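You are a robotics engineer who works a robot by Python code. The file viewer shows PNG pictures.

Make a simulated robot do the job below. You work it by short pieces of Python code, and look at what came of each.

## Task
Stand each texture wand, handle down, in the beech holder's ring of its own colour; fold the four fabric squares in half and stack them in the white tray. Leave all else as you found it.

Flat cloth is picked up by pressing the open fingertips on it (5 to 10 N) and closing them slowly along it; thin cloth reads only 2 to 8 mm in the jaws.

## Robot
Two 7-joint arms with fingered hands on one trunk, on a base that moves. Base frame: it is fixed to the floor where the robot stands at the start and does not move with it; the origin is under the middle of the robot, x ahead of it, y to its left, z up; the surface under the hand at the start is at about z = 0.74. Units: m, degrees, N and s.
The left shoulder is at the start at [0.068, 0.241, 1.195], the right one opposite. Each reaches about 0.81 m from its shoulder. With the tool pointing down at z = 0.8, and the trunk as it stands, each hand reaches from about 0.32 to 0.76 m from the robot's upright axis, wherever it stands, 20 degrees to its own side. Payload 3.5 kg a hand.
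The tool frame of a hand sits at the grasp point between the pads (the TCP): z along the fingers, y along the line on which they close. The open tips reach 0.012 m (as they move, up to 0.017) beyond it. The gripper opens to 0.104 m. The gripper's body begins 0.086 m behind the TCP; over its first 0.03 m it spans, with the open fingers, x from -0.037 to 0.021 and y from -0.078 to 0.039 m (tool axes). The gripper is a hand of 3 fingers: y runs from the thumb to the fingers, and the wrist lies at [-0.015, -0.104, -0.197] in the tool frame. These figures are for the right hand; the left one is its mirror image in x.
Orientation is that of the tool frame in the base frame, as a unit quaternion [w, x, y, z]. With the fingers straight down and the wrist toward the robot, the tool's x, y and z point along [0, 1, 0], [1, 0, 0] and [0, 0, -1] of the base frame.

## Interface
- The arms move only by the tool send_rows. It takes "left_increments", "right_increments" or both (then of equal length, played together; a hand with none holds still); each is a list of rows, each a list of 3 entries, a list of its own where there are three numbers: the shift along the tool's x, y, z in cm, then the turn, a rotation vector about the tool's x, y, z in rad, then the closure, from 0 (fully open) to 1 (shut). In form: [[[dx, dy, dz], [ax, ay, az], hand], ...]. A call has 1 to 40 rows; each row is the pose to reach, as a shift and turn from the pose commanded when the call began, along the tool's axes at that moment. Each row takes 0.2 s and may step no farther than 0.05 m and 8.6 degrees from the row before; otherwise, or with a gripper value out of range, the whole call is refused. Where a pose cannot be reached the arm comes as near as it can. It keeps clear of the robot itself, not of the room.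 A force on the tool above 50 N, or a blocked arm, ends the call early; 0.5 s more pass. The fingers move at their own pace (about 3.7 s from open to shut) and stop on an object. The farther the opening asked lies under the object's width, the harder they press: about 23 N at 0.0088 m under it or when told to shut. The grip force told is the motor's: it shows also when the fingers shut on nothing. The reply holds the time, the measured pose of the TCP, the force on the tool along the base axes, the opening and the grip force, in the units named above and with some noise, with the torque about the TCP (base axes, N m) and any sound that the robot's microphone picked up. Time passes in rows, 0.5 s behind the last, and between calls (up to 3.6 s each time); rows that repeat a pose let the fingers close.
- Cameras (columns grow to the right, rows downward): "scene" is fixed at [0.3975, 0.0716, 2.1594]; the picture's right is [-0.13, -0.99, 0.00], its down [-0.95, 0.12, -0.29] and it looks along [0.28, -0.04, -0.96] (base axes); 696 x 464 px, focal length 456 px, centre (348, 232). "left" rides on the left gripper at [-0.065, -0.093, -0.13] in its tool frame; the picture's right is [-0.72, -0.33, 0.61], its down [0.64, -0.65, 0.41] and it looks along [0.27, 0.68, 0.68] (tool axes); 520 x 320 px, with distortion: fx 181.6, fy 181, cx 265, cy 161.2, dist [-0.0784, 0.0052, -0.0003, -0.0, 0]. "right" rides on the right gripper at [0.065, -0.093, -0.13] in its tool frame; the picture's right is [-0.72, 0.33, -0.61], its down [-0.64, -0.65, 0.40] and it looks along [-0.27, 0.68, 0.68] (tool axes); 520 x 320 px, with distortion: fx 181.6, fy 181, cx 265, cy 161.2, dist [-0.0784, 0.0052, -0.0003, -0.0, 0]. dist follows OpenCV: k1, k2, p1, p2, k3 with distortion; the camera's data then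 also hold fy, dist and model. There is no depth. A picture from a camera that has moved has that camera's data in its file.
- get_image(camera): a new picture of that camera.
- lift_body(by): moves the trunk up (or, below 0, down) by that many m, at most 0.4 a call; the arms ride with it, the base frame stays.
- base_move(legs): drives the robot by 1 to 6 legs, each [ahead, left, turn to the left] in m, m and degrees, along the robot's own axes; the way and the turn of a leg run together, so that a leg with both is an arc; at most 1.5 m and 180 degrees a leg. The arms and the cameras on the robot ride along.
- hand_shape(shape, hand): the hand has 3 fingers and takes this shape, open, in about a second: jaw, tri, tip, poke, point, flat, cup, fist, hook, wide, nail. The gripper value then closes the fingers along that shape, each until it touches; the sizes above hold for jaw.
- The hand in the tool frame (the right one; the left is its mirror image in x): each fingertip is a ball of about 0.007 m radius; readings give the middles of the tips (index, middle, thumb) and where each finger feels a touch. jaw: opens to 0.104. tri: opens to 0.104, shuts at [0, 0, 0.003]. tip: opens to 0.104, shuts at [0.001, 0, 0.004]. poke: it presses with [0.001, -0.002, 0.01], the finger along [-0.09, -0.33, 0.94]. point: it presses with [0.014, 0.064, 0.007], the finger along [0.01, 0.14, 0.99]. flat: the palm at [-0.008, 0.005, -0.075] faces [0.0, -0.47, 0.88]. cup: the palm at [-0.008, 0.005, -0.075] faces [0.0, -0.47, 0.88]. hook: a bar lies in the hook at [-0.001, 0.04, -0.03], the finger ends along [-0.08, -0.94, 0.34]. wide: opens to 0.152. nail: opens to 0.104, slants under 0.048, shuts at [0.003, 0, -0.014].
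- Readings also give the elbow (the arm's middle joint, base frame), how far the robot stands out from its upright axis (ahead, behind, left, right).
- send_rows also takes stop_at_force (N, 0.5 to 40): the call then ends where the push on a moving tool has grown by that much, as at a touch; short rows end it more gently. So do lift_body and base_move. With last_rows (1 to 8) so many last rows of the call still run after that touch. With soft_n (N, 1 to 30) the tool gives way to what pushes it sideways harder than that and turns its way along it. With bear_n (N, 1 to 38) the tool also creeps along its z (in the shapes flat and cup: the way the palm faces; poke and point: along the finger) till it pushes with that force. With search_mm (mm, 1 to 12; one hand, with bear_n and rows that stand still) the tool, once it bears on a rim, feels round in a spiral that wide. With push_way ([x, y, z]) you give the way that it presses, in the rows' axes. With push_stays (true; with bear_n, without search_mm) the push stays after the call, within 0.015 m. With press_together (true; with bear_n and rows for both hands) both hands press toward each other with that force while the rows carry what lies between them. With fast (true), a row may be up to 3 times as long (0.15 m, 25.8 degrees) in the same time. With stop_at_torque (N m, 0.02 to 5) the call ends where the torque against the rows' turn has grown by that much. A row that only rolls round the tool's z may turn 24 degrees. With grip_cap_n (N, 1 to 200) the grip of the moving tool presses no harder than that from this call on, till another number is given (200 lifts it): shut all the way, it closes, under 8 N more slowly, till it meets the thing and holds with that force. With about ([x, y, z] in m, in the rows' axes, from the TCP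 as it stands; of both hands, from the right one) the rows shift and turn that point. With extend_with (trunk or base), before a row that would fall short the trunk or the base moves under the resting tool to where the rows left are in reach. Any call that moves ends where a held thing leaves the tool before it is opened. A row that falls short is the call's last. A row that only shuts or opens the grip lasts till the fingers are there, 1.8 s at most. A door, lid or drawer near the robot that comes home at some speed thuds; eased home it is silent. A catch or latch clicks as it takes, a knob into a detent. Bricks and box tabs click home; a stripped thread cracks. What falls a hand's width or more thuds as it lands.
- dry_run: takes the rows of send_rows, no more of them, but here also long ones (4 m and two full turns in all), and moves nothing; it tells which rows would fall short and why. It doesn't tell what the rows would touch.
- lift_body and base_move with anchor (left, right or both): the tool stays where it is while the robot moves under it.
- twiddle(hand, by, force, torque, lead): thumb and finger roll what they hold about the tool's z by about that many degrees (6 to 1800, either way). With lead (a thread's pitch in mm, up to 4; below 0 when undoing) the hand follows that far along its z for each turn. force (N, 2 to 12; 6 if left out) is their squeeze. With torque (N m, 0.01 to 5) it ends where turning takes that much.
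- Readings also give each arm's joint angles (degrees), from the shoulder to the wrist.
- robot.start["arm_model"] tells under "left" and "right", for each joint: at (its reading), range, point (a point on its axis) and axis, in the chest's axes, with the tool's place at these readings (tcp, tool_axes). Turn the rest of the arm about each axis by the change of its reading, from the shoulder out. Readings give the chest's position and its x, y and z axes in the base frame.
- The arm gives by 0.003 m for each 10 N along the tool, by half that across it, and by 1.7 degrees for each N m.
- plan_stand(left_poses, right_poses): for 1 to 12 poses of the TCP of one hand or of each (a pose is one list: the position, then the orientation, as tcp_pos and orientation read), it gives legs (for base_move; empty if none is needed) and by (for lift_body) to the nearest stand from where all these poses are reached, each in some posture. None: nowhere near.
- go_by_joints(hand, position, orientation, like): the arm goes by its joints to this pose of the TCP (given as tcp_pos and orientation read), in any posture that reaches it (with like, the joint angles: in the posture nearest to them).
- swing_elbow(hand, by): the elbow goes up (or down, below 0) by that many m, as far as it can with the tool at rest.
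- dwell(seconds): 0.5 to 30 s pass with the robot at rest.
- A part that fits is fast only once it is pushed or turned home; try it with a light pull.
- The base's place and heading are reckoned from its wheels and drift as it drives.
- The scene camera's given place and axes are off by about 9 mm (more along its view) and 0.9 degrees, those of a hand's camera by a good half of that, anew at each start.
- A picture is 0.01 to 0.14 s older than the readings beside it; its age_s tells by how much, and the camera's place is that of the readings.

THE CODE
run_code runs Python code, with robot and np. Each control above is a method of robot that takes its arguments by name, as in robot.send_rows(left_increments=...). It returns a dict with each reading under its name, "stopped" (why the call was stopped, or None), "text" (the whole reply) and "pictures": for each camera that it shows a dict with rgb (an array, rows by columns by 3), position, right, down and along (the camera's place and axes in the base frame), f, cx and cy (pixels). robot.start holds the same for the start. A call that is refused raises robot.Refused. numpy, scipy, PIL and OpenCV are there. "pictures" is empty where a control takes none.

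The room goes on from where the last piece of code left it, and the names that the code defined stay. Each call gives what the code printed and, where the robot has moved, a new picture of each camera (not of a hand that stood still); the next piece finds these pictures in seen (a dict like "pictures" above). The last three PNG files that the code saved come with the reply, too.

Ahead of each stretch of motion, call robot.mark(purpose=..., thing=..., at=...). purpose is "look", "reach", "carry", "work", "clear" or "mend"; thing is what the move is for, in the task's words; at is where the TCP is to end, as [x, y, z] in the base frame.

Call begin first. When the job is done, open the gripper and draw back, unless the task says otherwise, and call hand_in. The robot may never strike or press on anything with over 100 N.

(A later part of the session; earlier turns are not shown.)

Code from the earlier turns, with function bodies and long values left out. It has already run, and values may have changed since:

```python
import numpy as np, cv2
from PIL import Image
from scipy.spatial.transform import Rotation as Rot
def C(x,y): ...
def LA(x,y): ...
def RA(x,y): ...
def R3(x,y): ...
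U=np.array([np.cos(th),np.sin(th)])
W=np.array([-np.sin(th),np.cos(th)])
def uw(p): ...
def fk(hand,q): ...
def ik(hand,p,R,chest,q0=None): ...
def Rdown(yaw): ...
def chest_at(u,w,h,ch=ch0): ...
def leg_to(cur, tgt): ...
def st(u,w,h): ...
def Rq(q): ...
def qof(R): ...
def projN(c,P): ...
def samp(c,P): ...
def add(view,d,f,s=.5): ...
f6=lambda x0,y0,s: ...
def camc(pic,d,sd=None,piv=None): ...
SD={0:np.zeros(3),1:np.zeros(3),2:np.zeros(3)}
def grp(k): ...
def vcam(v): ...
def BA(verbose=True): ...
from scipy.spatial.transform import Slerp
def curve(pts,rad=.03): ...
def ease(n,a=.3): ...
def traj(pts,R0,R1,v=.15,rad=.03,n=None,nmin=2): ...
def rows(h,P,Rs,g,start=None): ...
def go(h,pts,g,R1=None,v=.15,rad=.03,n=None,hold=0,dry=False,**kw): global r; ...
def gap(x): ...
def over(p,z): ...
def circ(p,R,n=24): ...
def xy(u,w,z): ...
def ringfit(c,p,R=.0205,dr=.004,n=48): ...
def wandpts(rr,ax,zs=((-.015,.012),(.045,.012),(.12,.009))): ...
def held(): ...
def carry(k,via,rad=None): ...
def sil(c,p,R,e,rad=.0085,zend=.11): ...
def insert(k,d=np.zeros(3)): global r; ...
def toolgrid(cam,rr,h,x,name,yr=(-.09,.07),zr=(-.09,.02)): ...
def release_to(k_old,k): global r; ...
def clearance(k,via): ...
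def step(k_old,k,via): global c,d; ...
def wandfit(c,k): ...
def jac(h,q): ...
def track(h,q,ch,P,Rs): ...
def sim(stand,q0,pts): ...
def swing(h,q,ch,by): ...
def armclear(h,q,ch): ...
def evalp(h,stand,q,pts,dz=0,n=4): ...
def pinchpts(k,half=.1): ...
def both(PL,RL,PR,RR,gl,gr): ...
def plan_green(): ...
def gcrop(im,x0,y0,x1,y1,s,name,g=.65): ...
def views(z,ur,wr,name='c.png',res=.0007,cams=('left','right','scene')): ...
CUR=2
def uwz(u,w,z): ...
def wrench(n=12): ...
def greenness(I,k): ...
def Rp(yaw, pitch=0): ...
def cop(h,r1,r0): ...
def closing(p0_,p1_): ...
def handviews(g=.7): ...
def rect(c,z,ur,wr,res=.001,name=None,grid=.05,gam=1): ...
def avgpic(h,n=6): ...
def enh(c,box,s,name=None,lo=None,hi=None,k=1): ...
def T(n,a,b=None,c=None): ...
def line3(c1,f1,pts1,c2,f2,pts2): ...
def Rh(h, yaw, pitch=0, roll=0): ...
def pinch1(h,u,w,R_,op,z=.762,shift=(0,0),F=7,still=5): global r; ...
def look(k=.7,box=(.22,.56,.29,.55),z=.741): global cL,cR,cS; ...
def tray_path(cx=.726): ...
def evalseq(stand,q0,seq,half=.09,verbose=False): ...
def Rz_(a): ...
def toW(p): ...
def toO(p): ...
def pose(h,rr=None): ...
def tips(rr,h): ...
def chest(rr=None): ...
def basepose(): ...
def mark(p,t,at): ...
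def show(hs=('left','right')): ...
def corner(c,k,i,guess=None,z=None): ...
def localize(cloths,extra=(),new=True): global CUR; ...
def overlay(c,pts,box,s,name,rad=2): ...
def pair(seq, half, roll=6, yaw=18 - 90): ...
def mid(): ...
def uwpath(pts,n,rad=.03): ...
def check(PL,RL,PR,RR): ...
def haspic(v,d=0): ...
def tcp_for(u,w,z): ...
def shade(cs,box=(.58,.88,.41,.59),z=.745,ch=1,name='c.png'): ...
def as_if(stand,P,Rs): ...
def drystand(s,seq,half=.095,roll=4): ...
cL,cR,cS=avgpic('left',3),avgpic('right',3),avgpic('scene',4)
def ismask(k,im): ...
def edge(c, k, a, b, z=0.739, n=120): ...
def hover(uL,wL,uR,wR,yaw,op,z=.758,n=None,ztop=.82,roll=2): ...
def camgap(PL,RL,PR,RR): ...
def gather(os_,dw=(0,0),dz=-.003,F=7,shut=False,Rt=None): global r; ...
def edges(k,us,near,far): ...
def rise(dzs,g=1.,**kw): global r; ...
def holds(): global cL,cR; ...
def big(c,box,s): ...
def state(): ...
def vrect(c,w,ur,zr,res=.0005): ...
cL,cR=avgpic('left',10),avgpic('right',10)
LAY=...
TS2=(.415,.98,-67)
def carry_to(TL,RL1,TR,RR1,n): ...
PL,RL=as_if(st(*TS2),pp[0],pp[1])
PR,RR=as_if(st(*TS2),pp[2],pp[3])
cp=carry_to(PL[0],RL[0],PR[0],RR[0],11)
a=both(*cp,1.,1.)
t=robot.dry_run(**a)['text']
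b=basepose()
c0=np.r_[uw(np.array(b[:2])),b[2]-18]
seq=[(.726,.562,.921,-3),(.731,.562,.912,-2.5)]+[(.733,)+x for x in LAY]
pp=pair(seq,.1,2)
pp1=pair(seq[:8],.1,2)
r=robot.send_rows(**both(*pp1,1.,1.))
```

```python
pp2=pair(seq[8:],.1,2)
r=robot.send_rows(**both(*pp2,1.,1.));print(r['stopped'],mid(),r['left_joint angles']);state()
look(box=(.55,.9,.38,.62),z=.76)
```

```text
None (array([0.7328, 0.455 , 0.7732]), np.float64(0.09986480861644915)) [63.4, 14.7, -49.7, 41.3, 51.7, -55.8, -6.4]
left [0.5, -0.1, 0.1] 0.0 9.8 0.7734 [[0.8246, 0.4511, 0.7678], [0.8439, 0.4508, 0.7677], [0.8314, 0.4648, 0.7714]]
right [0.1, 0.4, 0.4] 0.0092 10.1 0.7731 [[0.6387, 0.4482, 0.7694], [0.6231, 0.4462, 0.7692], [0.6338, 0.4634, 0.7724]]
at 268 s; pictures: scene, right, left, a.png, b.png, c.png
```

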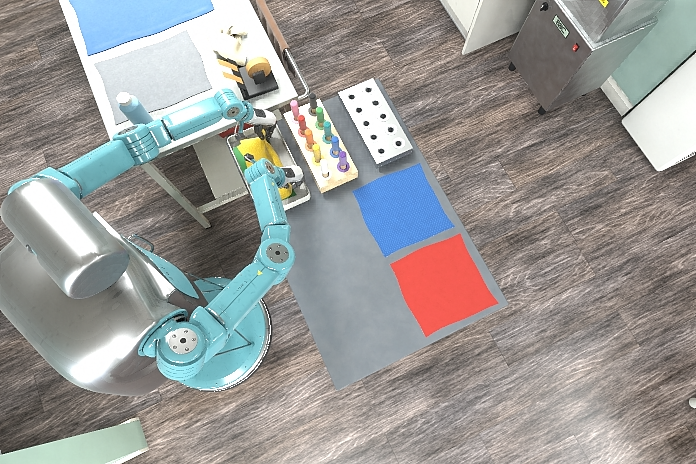

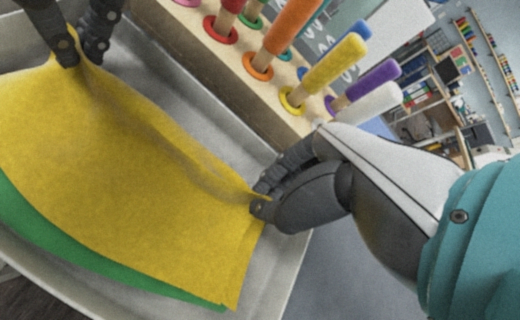

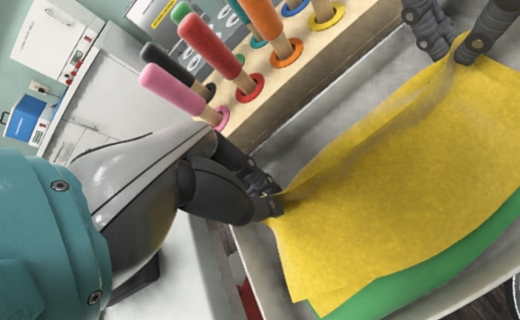

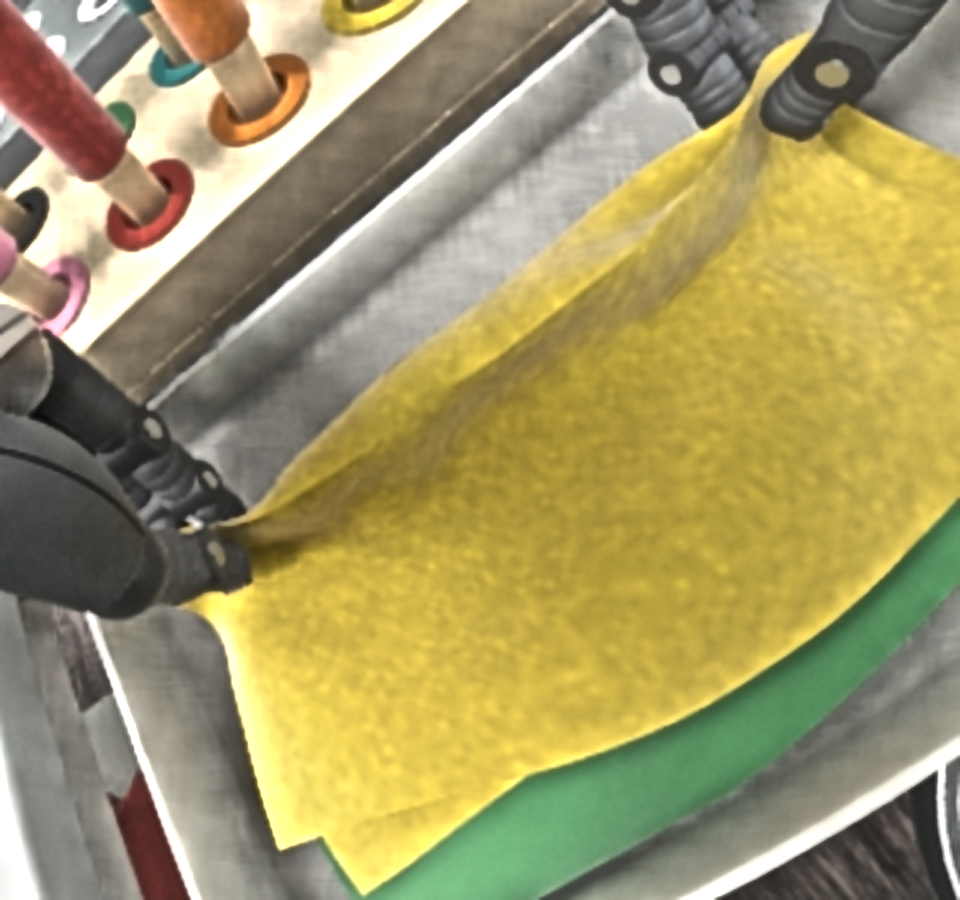

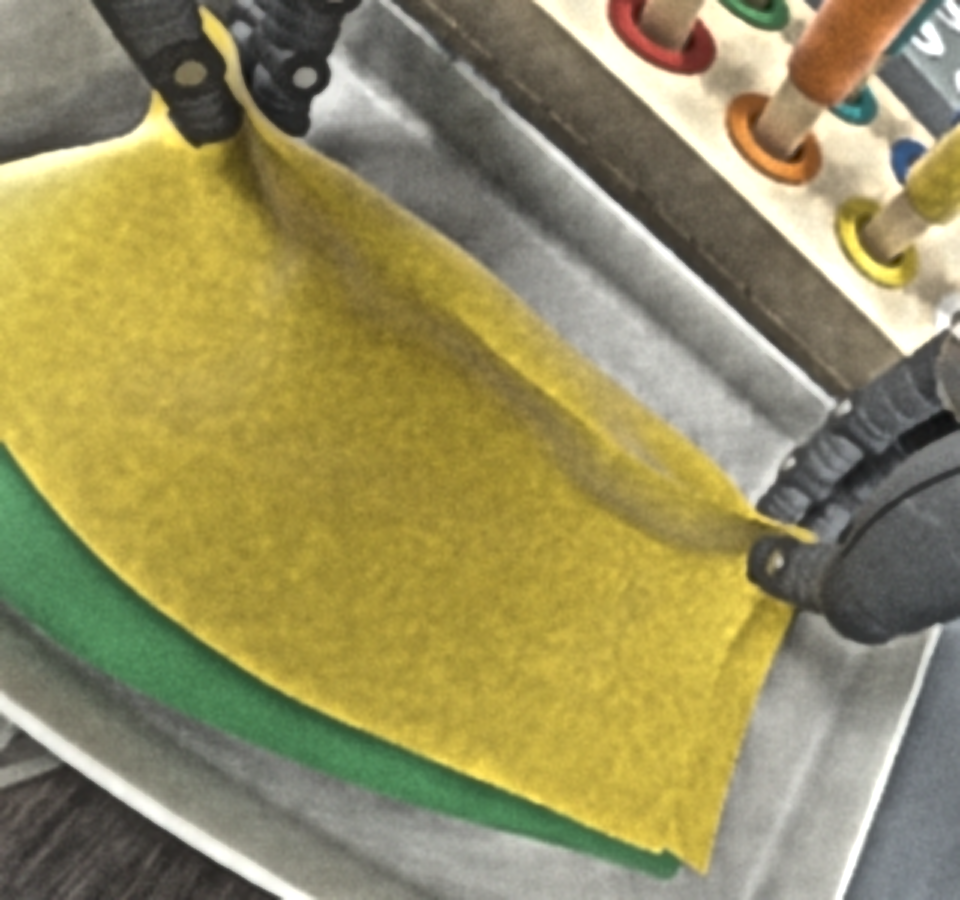

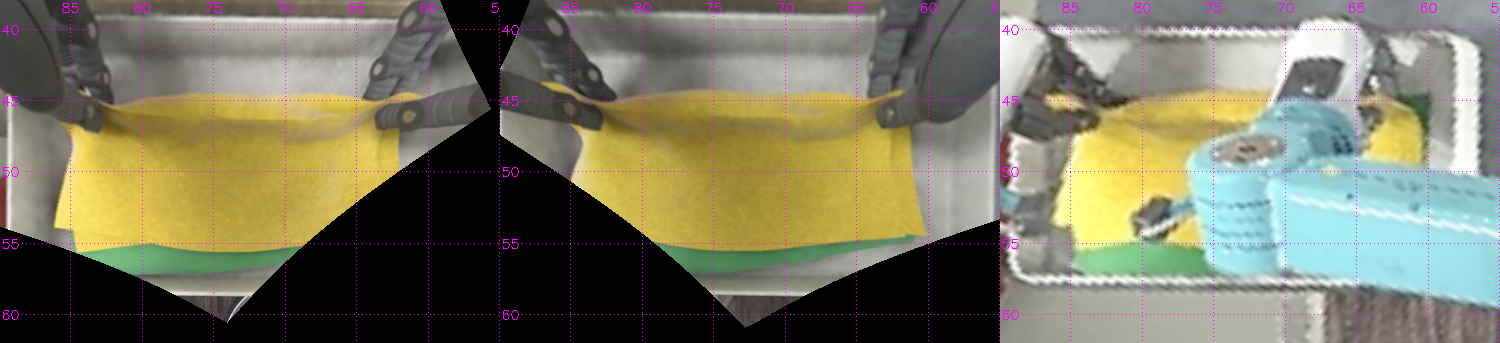

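```python
m,half=mid()
D=[(0,0,10),(-.0005,.0005,10),(-.002,.001,10),(-.005,.002,10),(-.009,.005,10),(-.013,.011,9),(-.016,.02,8),(-.016,.033,6),(-.011,.047,4),(-.002,.059,2),(.008,.067,0),(.013,.07,0)]
seq=[(m[0],m[1]+a_,m[2]+b_,p_) for a_,b_,p_ in D]
pp=pair(seq,half,2);G=[gap(x) for x in [.015,.02,.022,.022,.022,.022,.022,.024,.03,.035,.04,.045]]
a=both(*pp,G,G);t=robot.dry_run(**a)['text'];print(check(*pp),t[:200])
if 'every row is in reach' in t:
    mark('clear','yellow fabric square',pp[0][-1])
    r=robot.send_rows(**a);print(r['stopped']);state()
    look(box=(.55,.9,.38,.62),z=.76)
```

```text
0.071 every row is in reach
left fingertips at the last pose, as now bent (base frame): [[1.172, 0.257, 0.838], [1.19, 0.263, 0.837], [1.174, 0.272, 0.839]]
right fingertips at the last pose, as now bent (b
None
left [0.7, 0.3, -0.1] 0.043 0.0 0.8425 [[0.8274, 0.4398, 0.8387], [0.8443, 0.4393, 0.838], [0.8328, 0.4994, 0.839]]
right [0.2, 0.0, 0.2] 0.0428 0.0 0.8431 [[0.6389, 0.4374, 0.8398], [0.6219, 0.4362, 0.8388], [0.6336, 0.4966, 0.8397]]
at 272 s; pictures: scene, right, left, a.png, b.png, c.png
```

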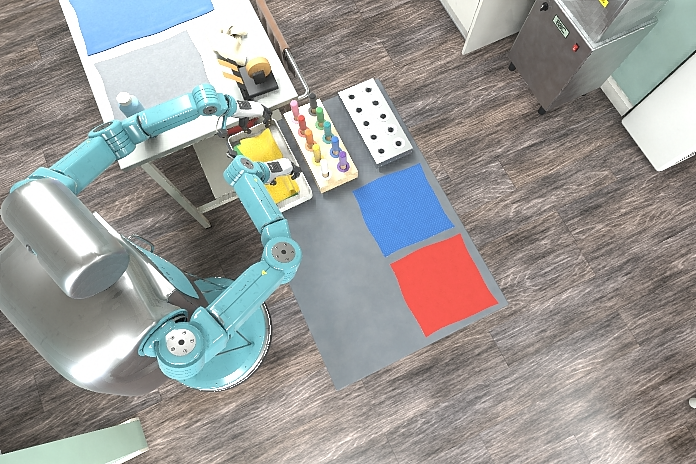

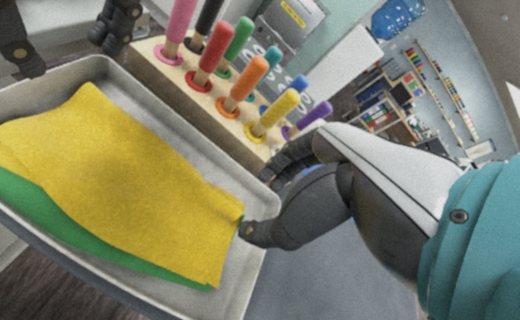

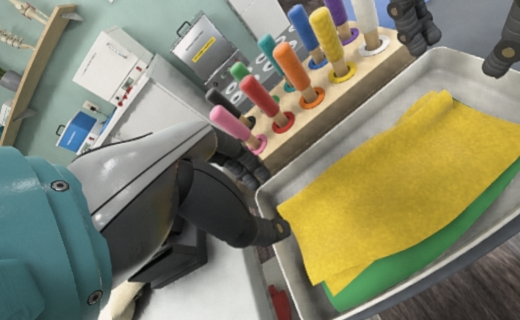

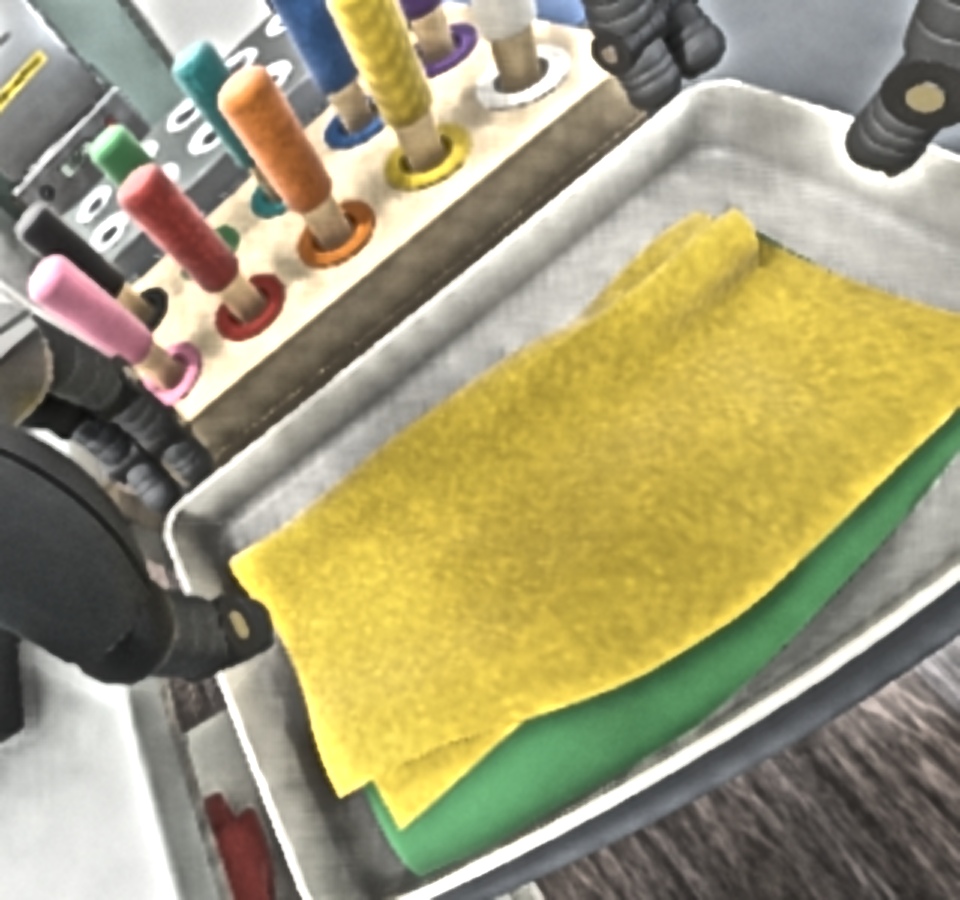

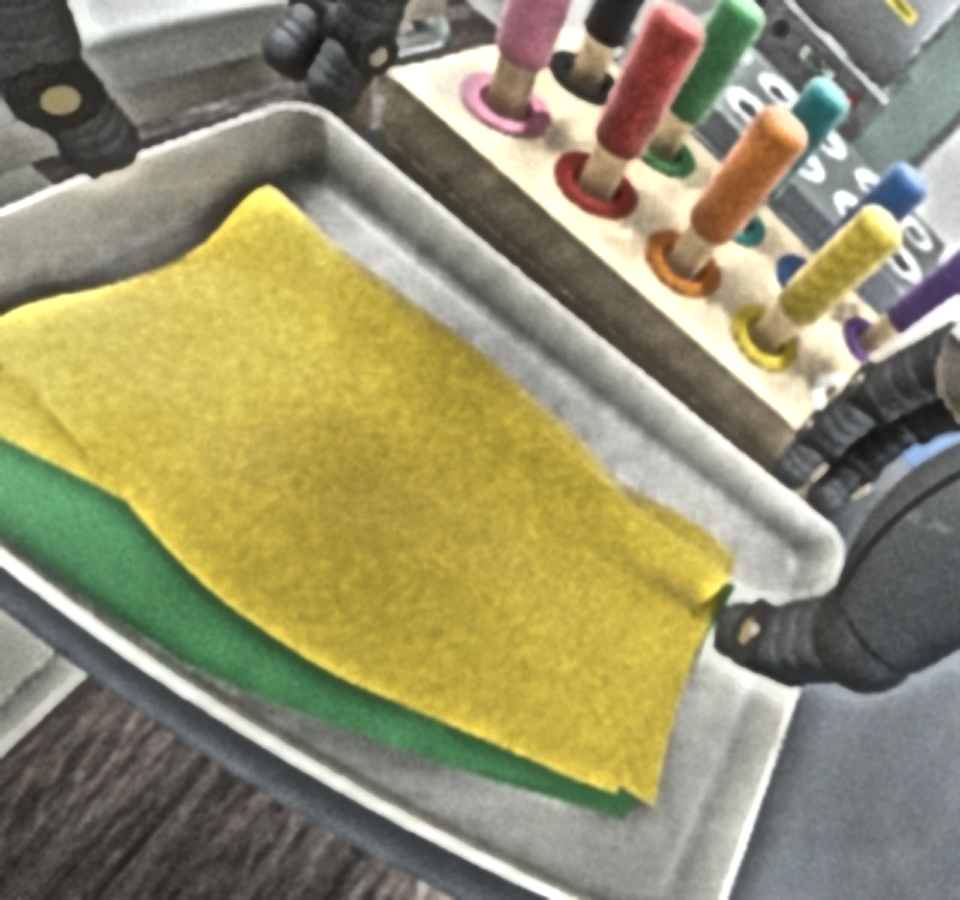

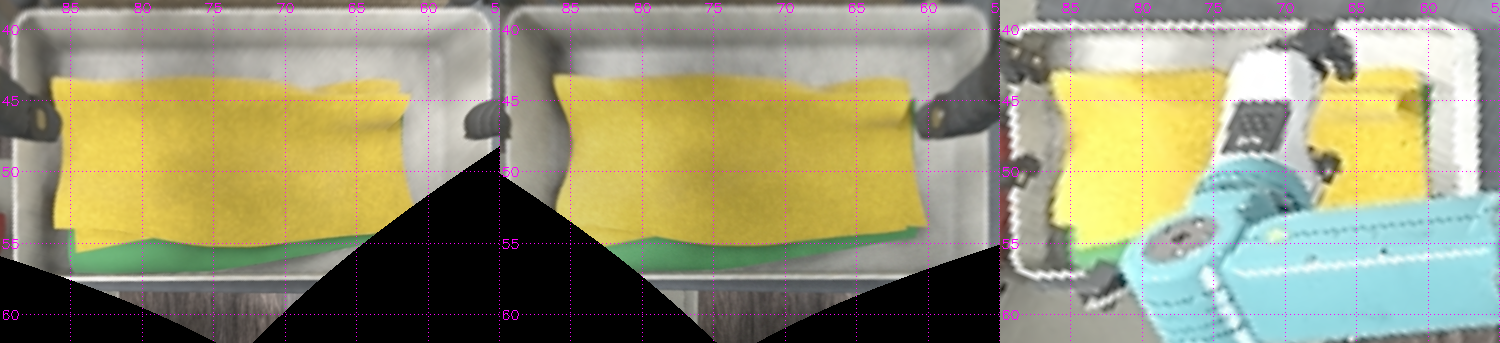

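```python
Image.fromarray(np.vstack([rect(c_,.776,(.54,.92),(.36,.61),.0005,gam=1.5) for c_ in (cS,cL,cR)])).save('c.png')
bs=[(.41,.149,.82,0),(.41,.149,.75,0),(.41,.2,.89,-3)]
for s in [(.41,.82,-90),(.41,.80,-90),(.38,.80,-85),(.35,.80,-80),(.3,.8,-75)]:
    print(s,drystand(s,bs,half=.097,roll=1))
Image.fromarray(rect(cS,.739,(-.02,.57),(0,.31),.0006)).save('b.png')
for k,us,sd in (('blue',(.505,.41,.312),((.50,.55),(.31,.268))),('red',(.228,.13,.035),((.23,.272),(.03,-.01)))):
    print(k,'near',[edge(cS,k,(u,.25),(u,.30))[1] for u in us],'far',[edge(cS,k,(u,.05),(u,.005))[1] for u in us],'sides',[edge(cS,k,(s_[0],.15),(s_[1],.15))[0] for s_ in sd])
```

```text
(0.41, 0.82, -90) ['every row is in reach']
(0.41, 0.8, -90) ['every row is in reach']
(0.38, 0.8, -85) ['every row is in reach']
(0.35, 0.8, -80) ['every row is in reach']
(0.3, 0.8, -75) ['left hand would fall short: row 2 (row 2: the arm is stretched; short by 0.034 m and 0.0 degrees; the last pose is in reach with the trunk moved by -0.05 m; with extend_with the robot looks for a place from which the rows are in reach)']
blue near [np.float64(0.2731), np.float64(0.2836), np.float64(0.2794)] far [np.float64(0.0232), np.float64(0.0296), np.float64(0.0315)] sides [np.float64(0.5378), np.float64(0.2835)]
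red near [np.float64(0.2756), np.float64(0.287), np.float64(0.2819)] far [np.float64(0.0254), np.float64(0.0315), np.float64(0.0334)] sides [np.float64(0.2628), np.float64(0.0071)]
at 272 s; pictures: scene, c.png, b.png
```

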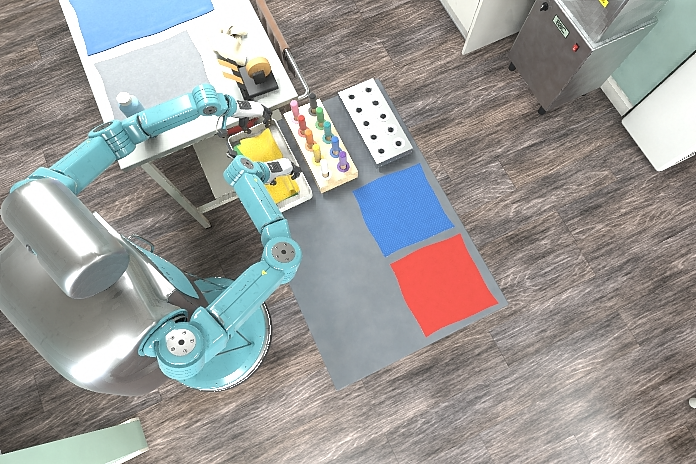

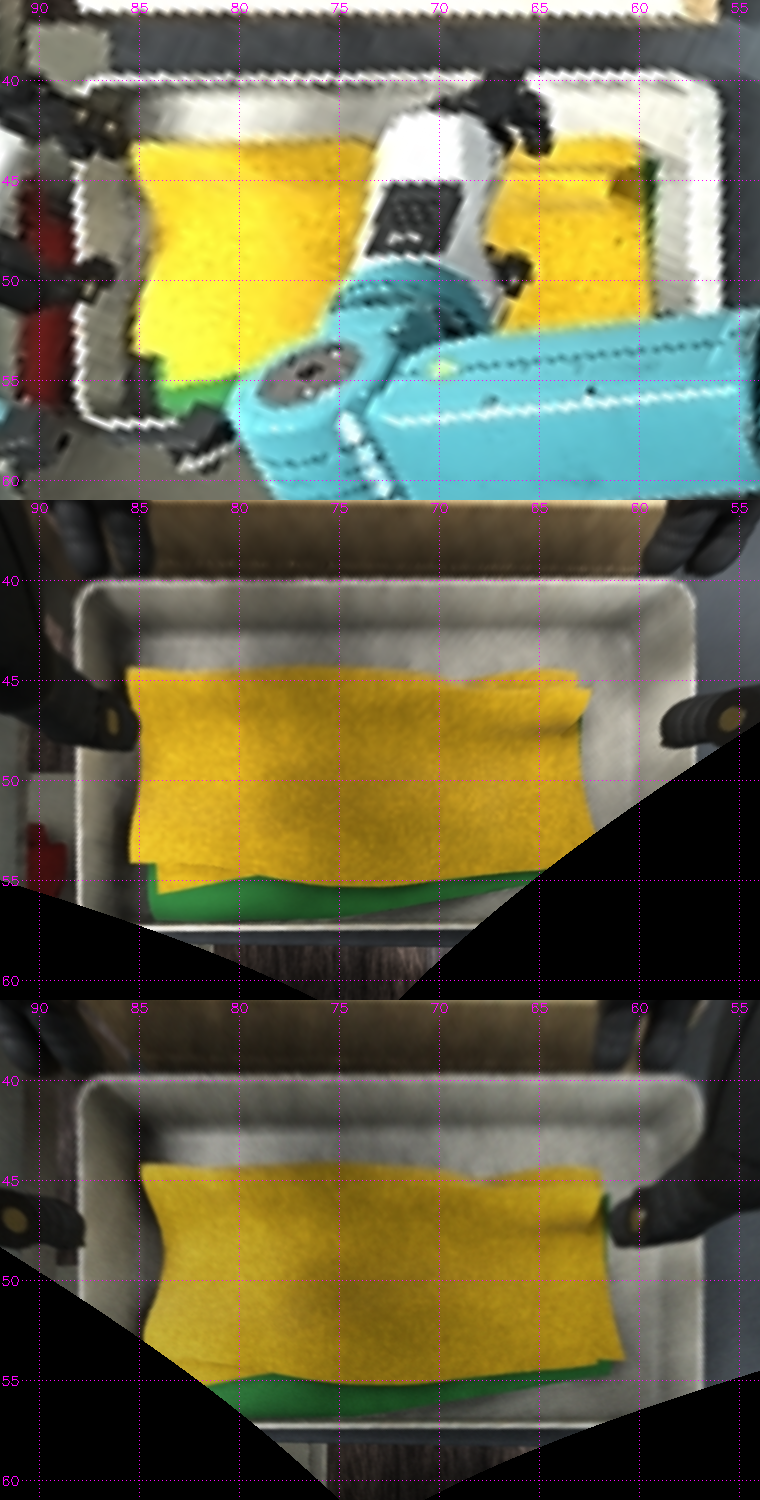

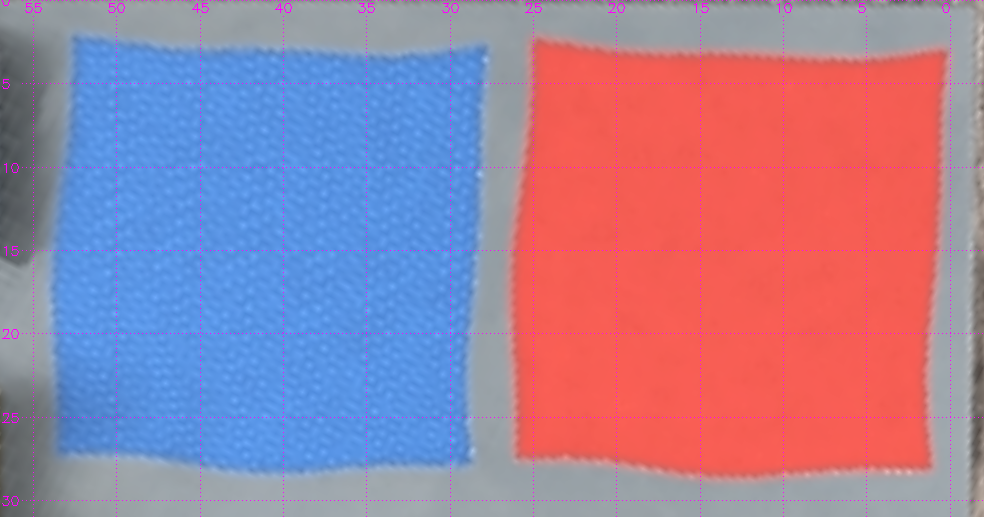

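```python
BS=(.40,.81,-88)
pp=pair([(.425,.22,.94,-6)],.097,1)
PL,RL=as_if(st(*BS),pp[0],pp[1]);PR,RR=as_if(st(*BS),pp[2],pp[3])
cp=list(carry_to(PL[0],RL[0],PR[0],RR[0],9))
# rise first, then shift
f=np.clip(ease(9),0,1)
for k,h in ((0,'left'),(2,'right')):
    p0=pose(h)[0];p1=cp[k][-1].copy()
    cp[k]=[np.r_[p0[:2]+(p1[:2]-p0[:2])*x**1.6,p0[2]+(p1[2]-p0[2])*(1-(1-x)**1.8)] for x in f]
print([np.round(np.r_[uw(p),p[2]],3).tolist() for p in cp[2]],camgap(*cp),check(*cp))
a=both(*cp,0.,0.);t=robot.dry_run(**a)['text'];print(t[:100])
if 'every row is in reach' in t:
    mark('reach','blue fabric square',xy(.508,.148,.752))
    r=robot.send_rows(**a);print(r['stopped'],r['left_joint angles'],r['right_joint angles']);state()
    print(r['left_elbow'],r['right_elbow'])
```

```text
[[0.632, 0.466, 0.851], [0.629, 0.464, 0.866], [0.622, 0.458, 0.887], [0.611, 0.45, 0.905], [0.598, 0.44, 0.919], [0.583, 0.428, 0.93], [0.566, 0.416, 0.937], [0.554, 0.406, 0.94], [0.548, 0.401, 0.94]] 0.068 0.069
every row is in reach
left fingertips at the last pose, as now bent (base frame): [[1.095, 0.203, 0.
None [59.3, 20.5, -50.3, 97.9, 20.7, -86.0, 48.8] [84.0, 28.7, -84.7, 99.1, 36.4, -77.5, 77.0]
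left [1.5, 0.6, 0.4] 0.0965 0.0 0.9408 [[0.7461, 0.4111, 0.9443], [0.7615, 0.4173, 0.9431], [0.7082, 0.5226, 0.9337]]
right [1.0, 0.7, 0.0] 0.0972 0.1 0.9403 [[0.5734, 0.3494, 0.9425], [0.5578, 0.3428, 0.9426], [0.5276, 0.4564, 0.9319]]
[1.063, 0.596, 1.026] [0.569, 0.12, 1.129]
at 274 s; pictures: scene, right, left
```

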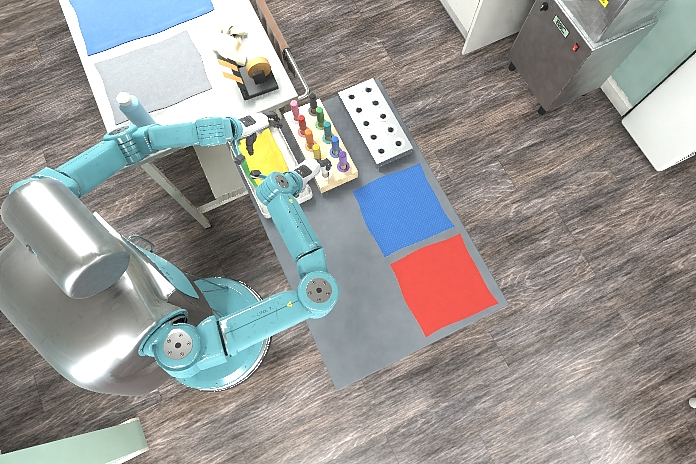

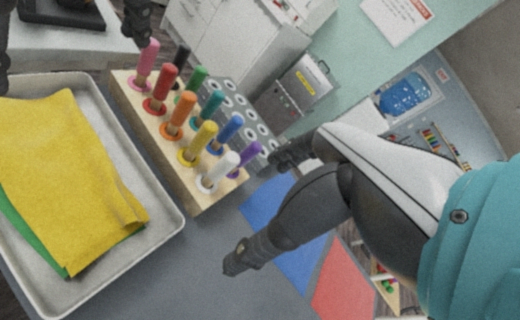

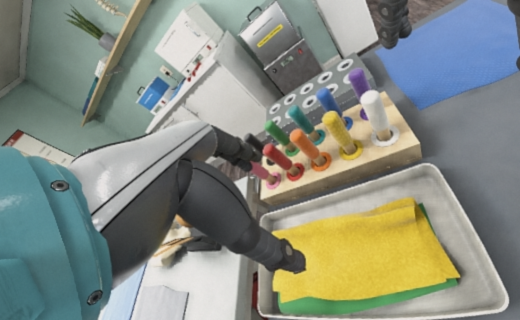

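```python
sL,sR,sS=avgpic('left',6),avgpic('right',6),avgpic('scene',6)
enh(sL,(260,170,500,320),4,'a.png',k=.8);enh(sR,(0,70,180,300),4,'b.png',k=.8)
b=basepose();c0=np.r_[uw(np.array(b[:2])),b[2]-18]
print([float(round(armclear('left',np.array(r['left_joint angles']),chest_at(*(c0+(np.array(BS)-c0)*x))),3)) for x in np.linspace(0,1,6)])
r=robot.base_move(legs=[leg_to(basepose(),st(*BS))])
print(r['stopped'],r['robot x, y, heading'])
cc_=localize(['red','blue'])
print(mid(),uw(np.array(basepose()[:2])),basepose()[2]-18)
cL,cR,cS=avgpic('left',3),avgpic('right',3),avgpic('scene',3)
Image.fromarray(np.hstack([rect(c_,.739,(.25,.6),(0,.31),.0007) for c_ in (cL,cR,cS)])).save('c.png')
edges('blue',(.505,.41,.312),(.25,.30),(.05,.005))
```

```text
[0.092, 0.106, 0.14, 0.186, 0.237, 0.291]
None [0.6576, 0.4458, -69.5]
drift [-7.6  0.5] -0.6 [('l', 'red1', [0.6, -0.3]), ('l', 'red2', [0.6, 0.1]), ('l', 'blue0', [0.6, -1.2]), ('l', 'blue1', [0.7, -0.1]), ('l', 'blue2', [-0.1, 0.5]), ('r', 'red0', [-0.2, -0.8]), ('r', 'red1', [-0.7, -0.1]), ('r', 'blue0', [0.1, 0.3]), ('r', 'blue1', [-1.2, 0.5]), ('r', 'blue2', [-1.2, -0.3]), ('r', 'blue3', [-0.1, -2.2])]
(array([0.4223, 0.216 , 0.9401]), np.float64(0.097082439194738)) [0.3985 0.8057] -88.0990726590997
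L near [0.2739, 0.2845, None] far [0.0247, 0.03, 0.0318]
R near [0.2727, 0.284, 0.2798] far [0.0224, 0.0288, 0.0315]
S near [0.2618, None, None] far [0.0232, 0.0296, 0.0318]
at 282 s; pictures: scene, right, left, a.png, b.png, c.png
```

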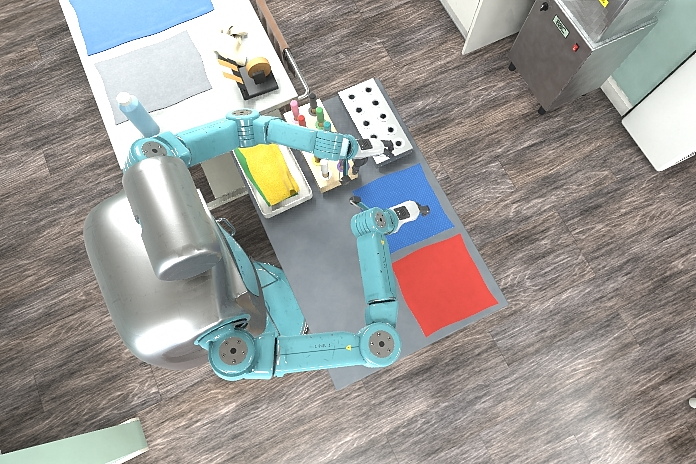

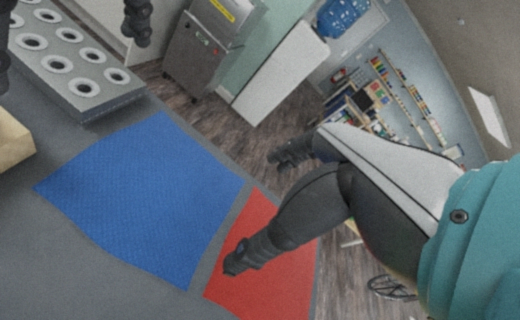

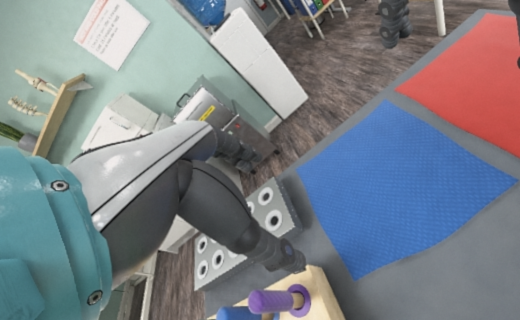

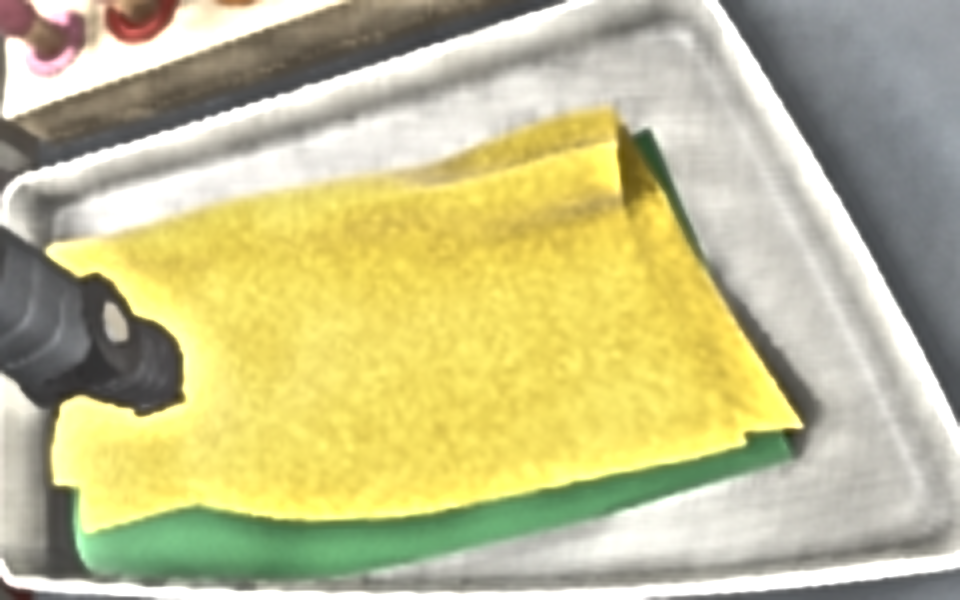

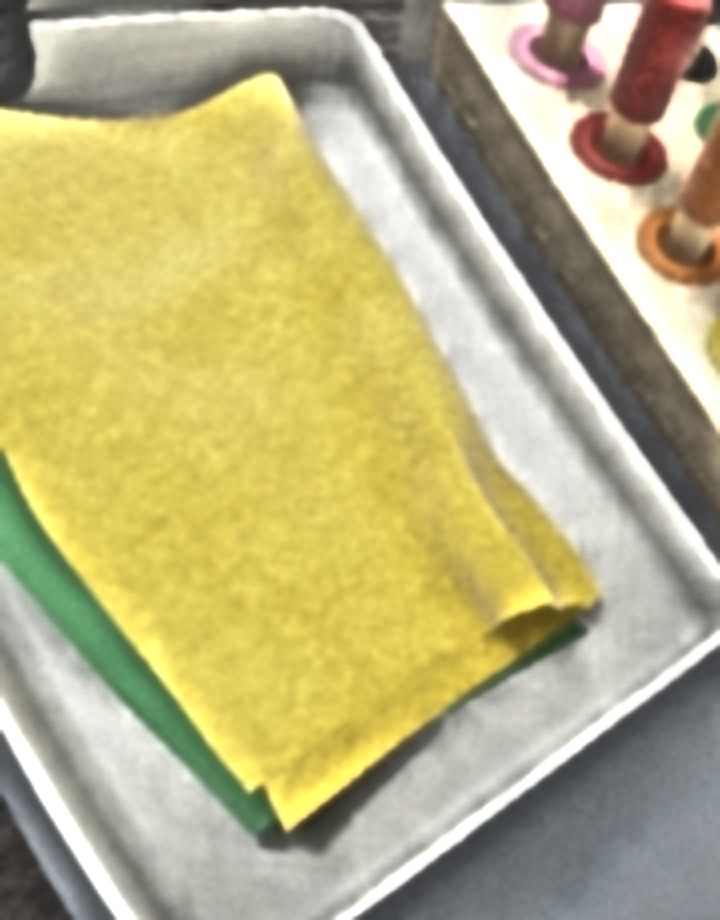

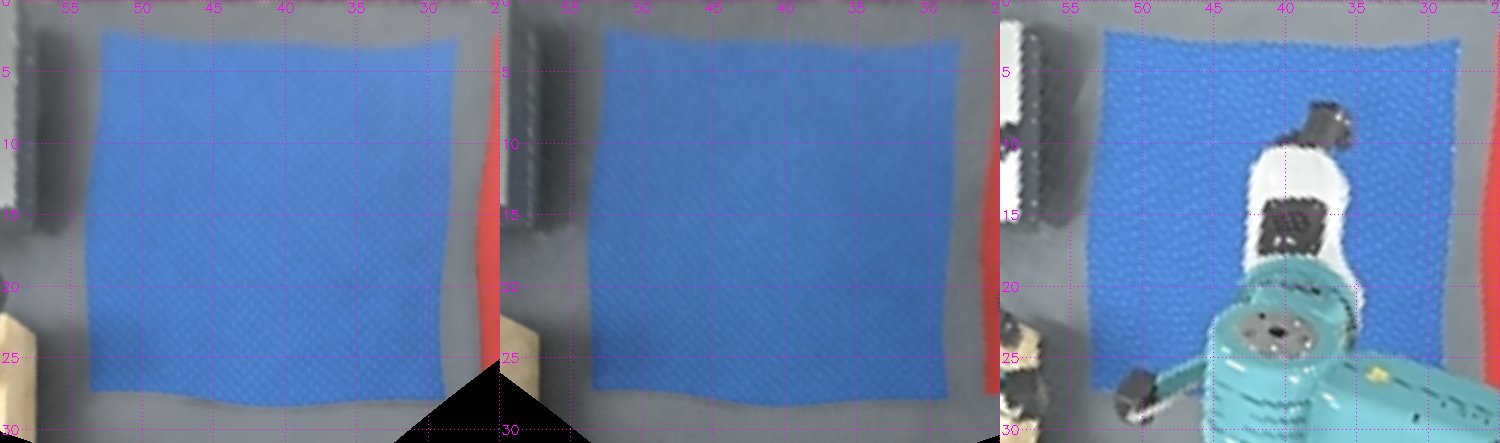

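```python
WD=np.array([xy(u,w,z) for u in np.linspace(.61,.85,7) for w in (.25,.29,.333) for z in (.80,.83,.865)])
def wandclear(q,ch,h='left'):
    ps=[ch[0]+ch[1]@x for x in jac(h,q)[3]];a_,b_,_,_=jac(h,q);tcp=ch[0]+ch[1]@a_
    seg=np.r_[np.linspace(ps[3],ps[5],12),np.linspace(ps[5],tcp,10)];rad=np.r_[np.linspace(.06,.05,12),np.linspace(.055,.03,10)]
    return (np.linalg.norm(seg[:,None]-WD[None],axis=2)-rad[:,None]-.012).min()
def hover2(uL,wL,uR,wR,yaw,op,z=.758,pitch=-1,roll=0,ztop=.83,n=None):
    out={};tg={'left':xy(uL,wL,z),'right':xy(uR,wR,z)}
    if n is None: n=max(len(traj([pose(h)[0],np.r_[tg[h][:2],ztop],tg[h]],pose(h)[1],Rh(h,yaw,pitch,roll),v=.18,rad=.05)[0]) for h in tg)
    for h in tg:
        p0,R0=pose(h);R1=Rh(h,yaw,pitch,roll);P,_=traj([p0,np.r_[tg[h][:2],ztop],tg[h]],R0,R1,n=n,rad=.05)
        out[h]=(P,list(Slerp([0,1],Rot.from_matrix([R0,R1]))(np.clip(ease(n)/.85,0,1)).as_matrix()))
    return out,both(*out['left'],*out['right'],gap(op),gap(op))
o,a=hover2(.508,.148,.314,.1555,-74,.104)
oL=track('left',r['left_joint angles'],chest(),*o['left']);print([float(round(wandclear(x[0],chest()),3)) for x in oL],np.round(oL[-1][0]),camgap(*o['left'],*o['right']))
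t=robot.dry_run(**a)['text'];print(t[:100])
if 'every row is in reach' in t and min(wandclear(x[0],chest()) for x in oL)>.025:
    r=robot.send_rows(**a)
    print(r['stopped'],mid(),r['left_joint angles'],r['right_joint angles'],wandclear(np.array(r['left_joint angles']),chest()));state()
    look(box=(.25,.6,0,.31),z=.739)
```

```text
[0.078, 0.075, 0.071, 0.067, 0.06, 0.051, 0.042, 0.039] [ 59.   4. -56.  45.  20. -49.  39.] 0.064
every row is in reach
left fingertips at the last pose, as now bent (base frame): [[0.982, -0.201, 0
None (array([0.4104, 0.1517, 0.7582]), np.float64(0.09679434384301598)) [58.6, 3.3, -53.9, 44.6, 18.3, -49.1, 38.2] [69.9, 12.8, -88.2, 54.2, 32.7, -49.9, 67.4] 0.03915542838787571
left [0.9, -0.9, 0.4] 0.0965 0.1 0.7583 [[0.4997, 0.091, 0.7566], [0.5165, 0.0889, 0.7556], [0.5084, 0.207, 0.7556]]
right [0.7, 0.4, 0.2] 0.0972 0.2 0.7581 [[0.3175, 0.0977, 0.7553], [0.3006, 0.0973, 0.7557], [0.3148, 0.2145, 0.7546]]
at 287 s; pictures: scene, right, left, a.png, b.png, c.png
```

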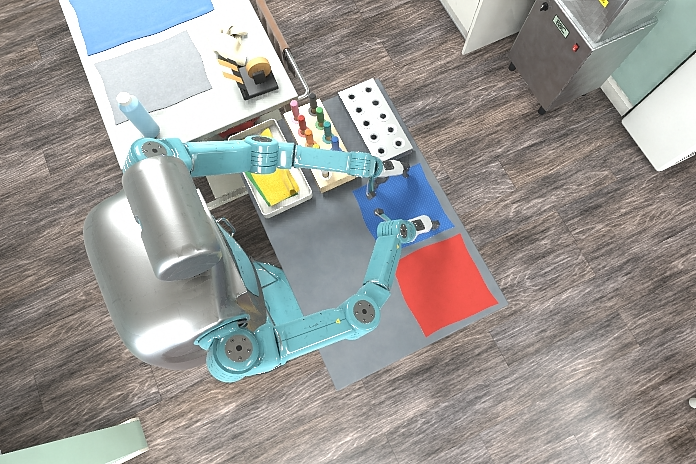

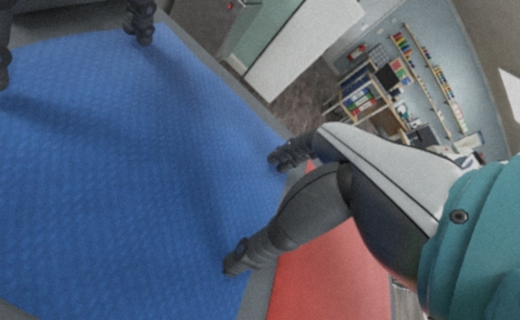

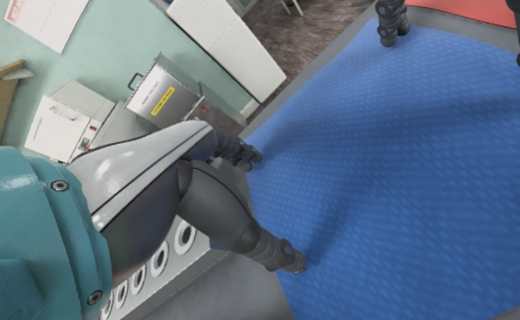

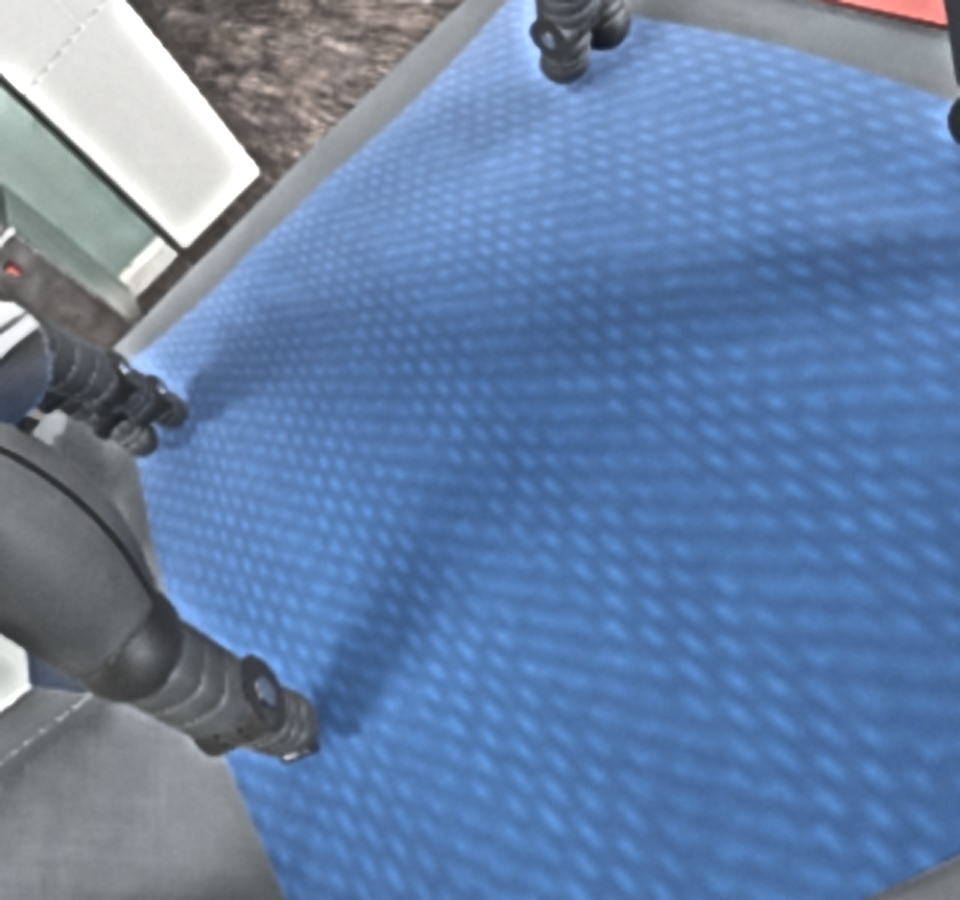

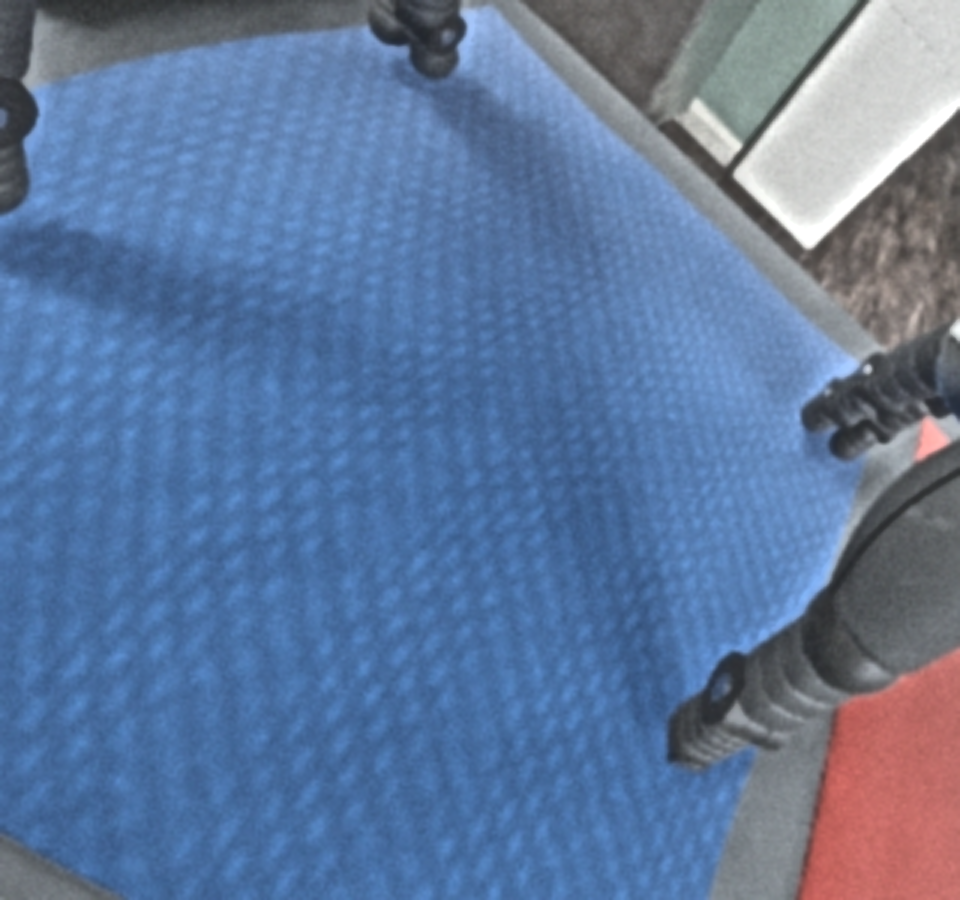

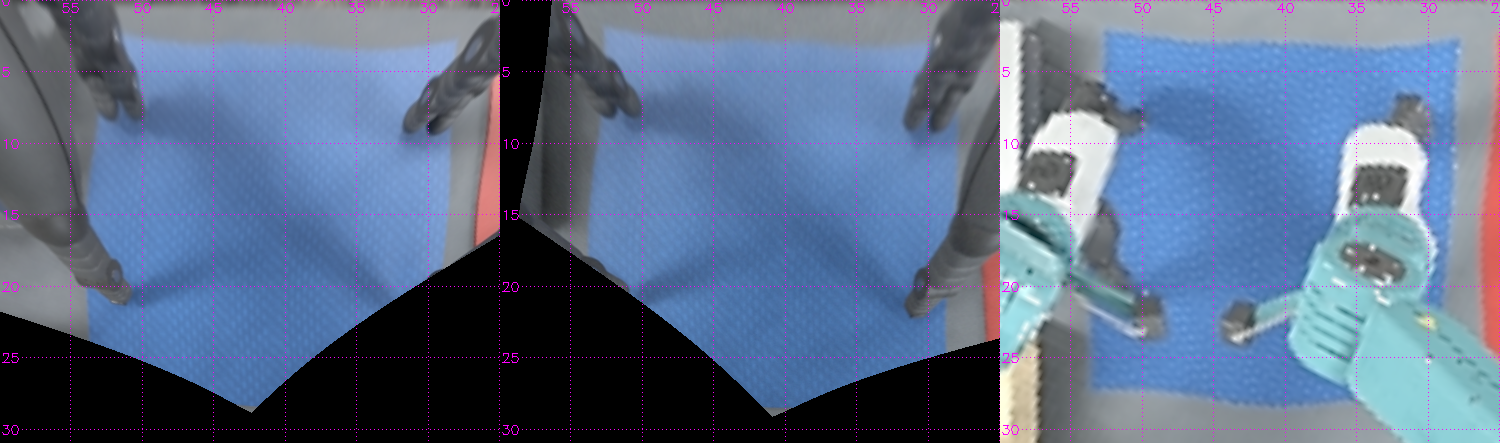

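```python
mark('work','blue fabric square',xy(.508,.148,.751))
gather([.104]*5+list(np.arange(.099,.053,-.005)),Rt={h:Rh(h,-74,-.5,0) for h in ('left','right')},F=6,dz=-.004)
look(box=(.25,.6,0,.31),z=.739)
edges('blue',(.505,.48,.41,.34,.312),(.225,.30),(.075,.005))
```

```text
None
left [0.9, -0.5, 5.2] 0.0754 10.1 [[0.5, 0.1071, 0.7467], [0.5168, 0.1004, 0.7493], [0.5079, 0.1847, 0.7495]]
right [-0.4, 2.4, 6.6] 0.0539 8.6 [[0.3194, 0.1275, 0.7499], [0.302, 0.1199, 0.7483], [0.3153, 0.192, 0.7498]]
L near [None, None, None, None, None] far [0.025, 0.0338, 0.0397, 0.0479, 0.0485]
R near [None, None, None, None, None] far [0.0332, 0.0368, 0.0415, 0.0485, 0.0491]
S near [0.2288, 0.2508, 0.225, 0.2855, None] far [0.0397, 0.0426, 0.0444, 0.0491, 0.0485]
at 292 s; pictures: scene, right, left, a.png, b.png, c.png
```

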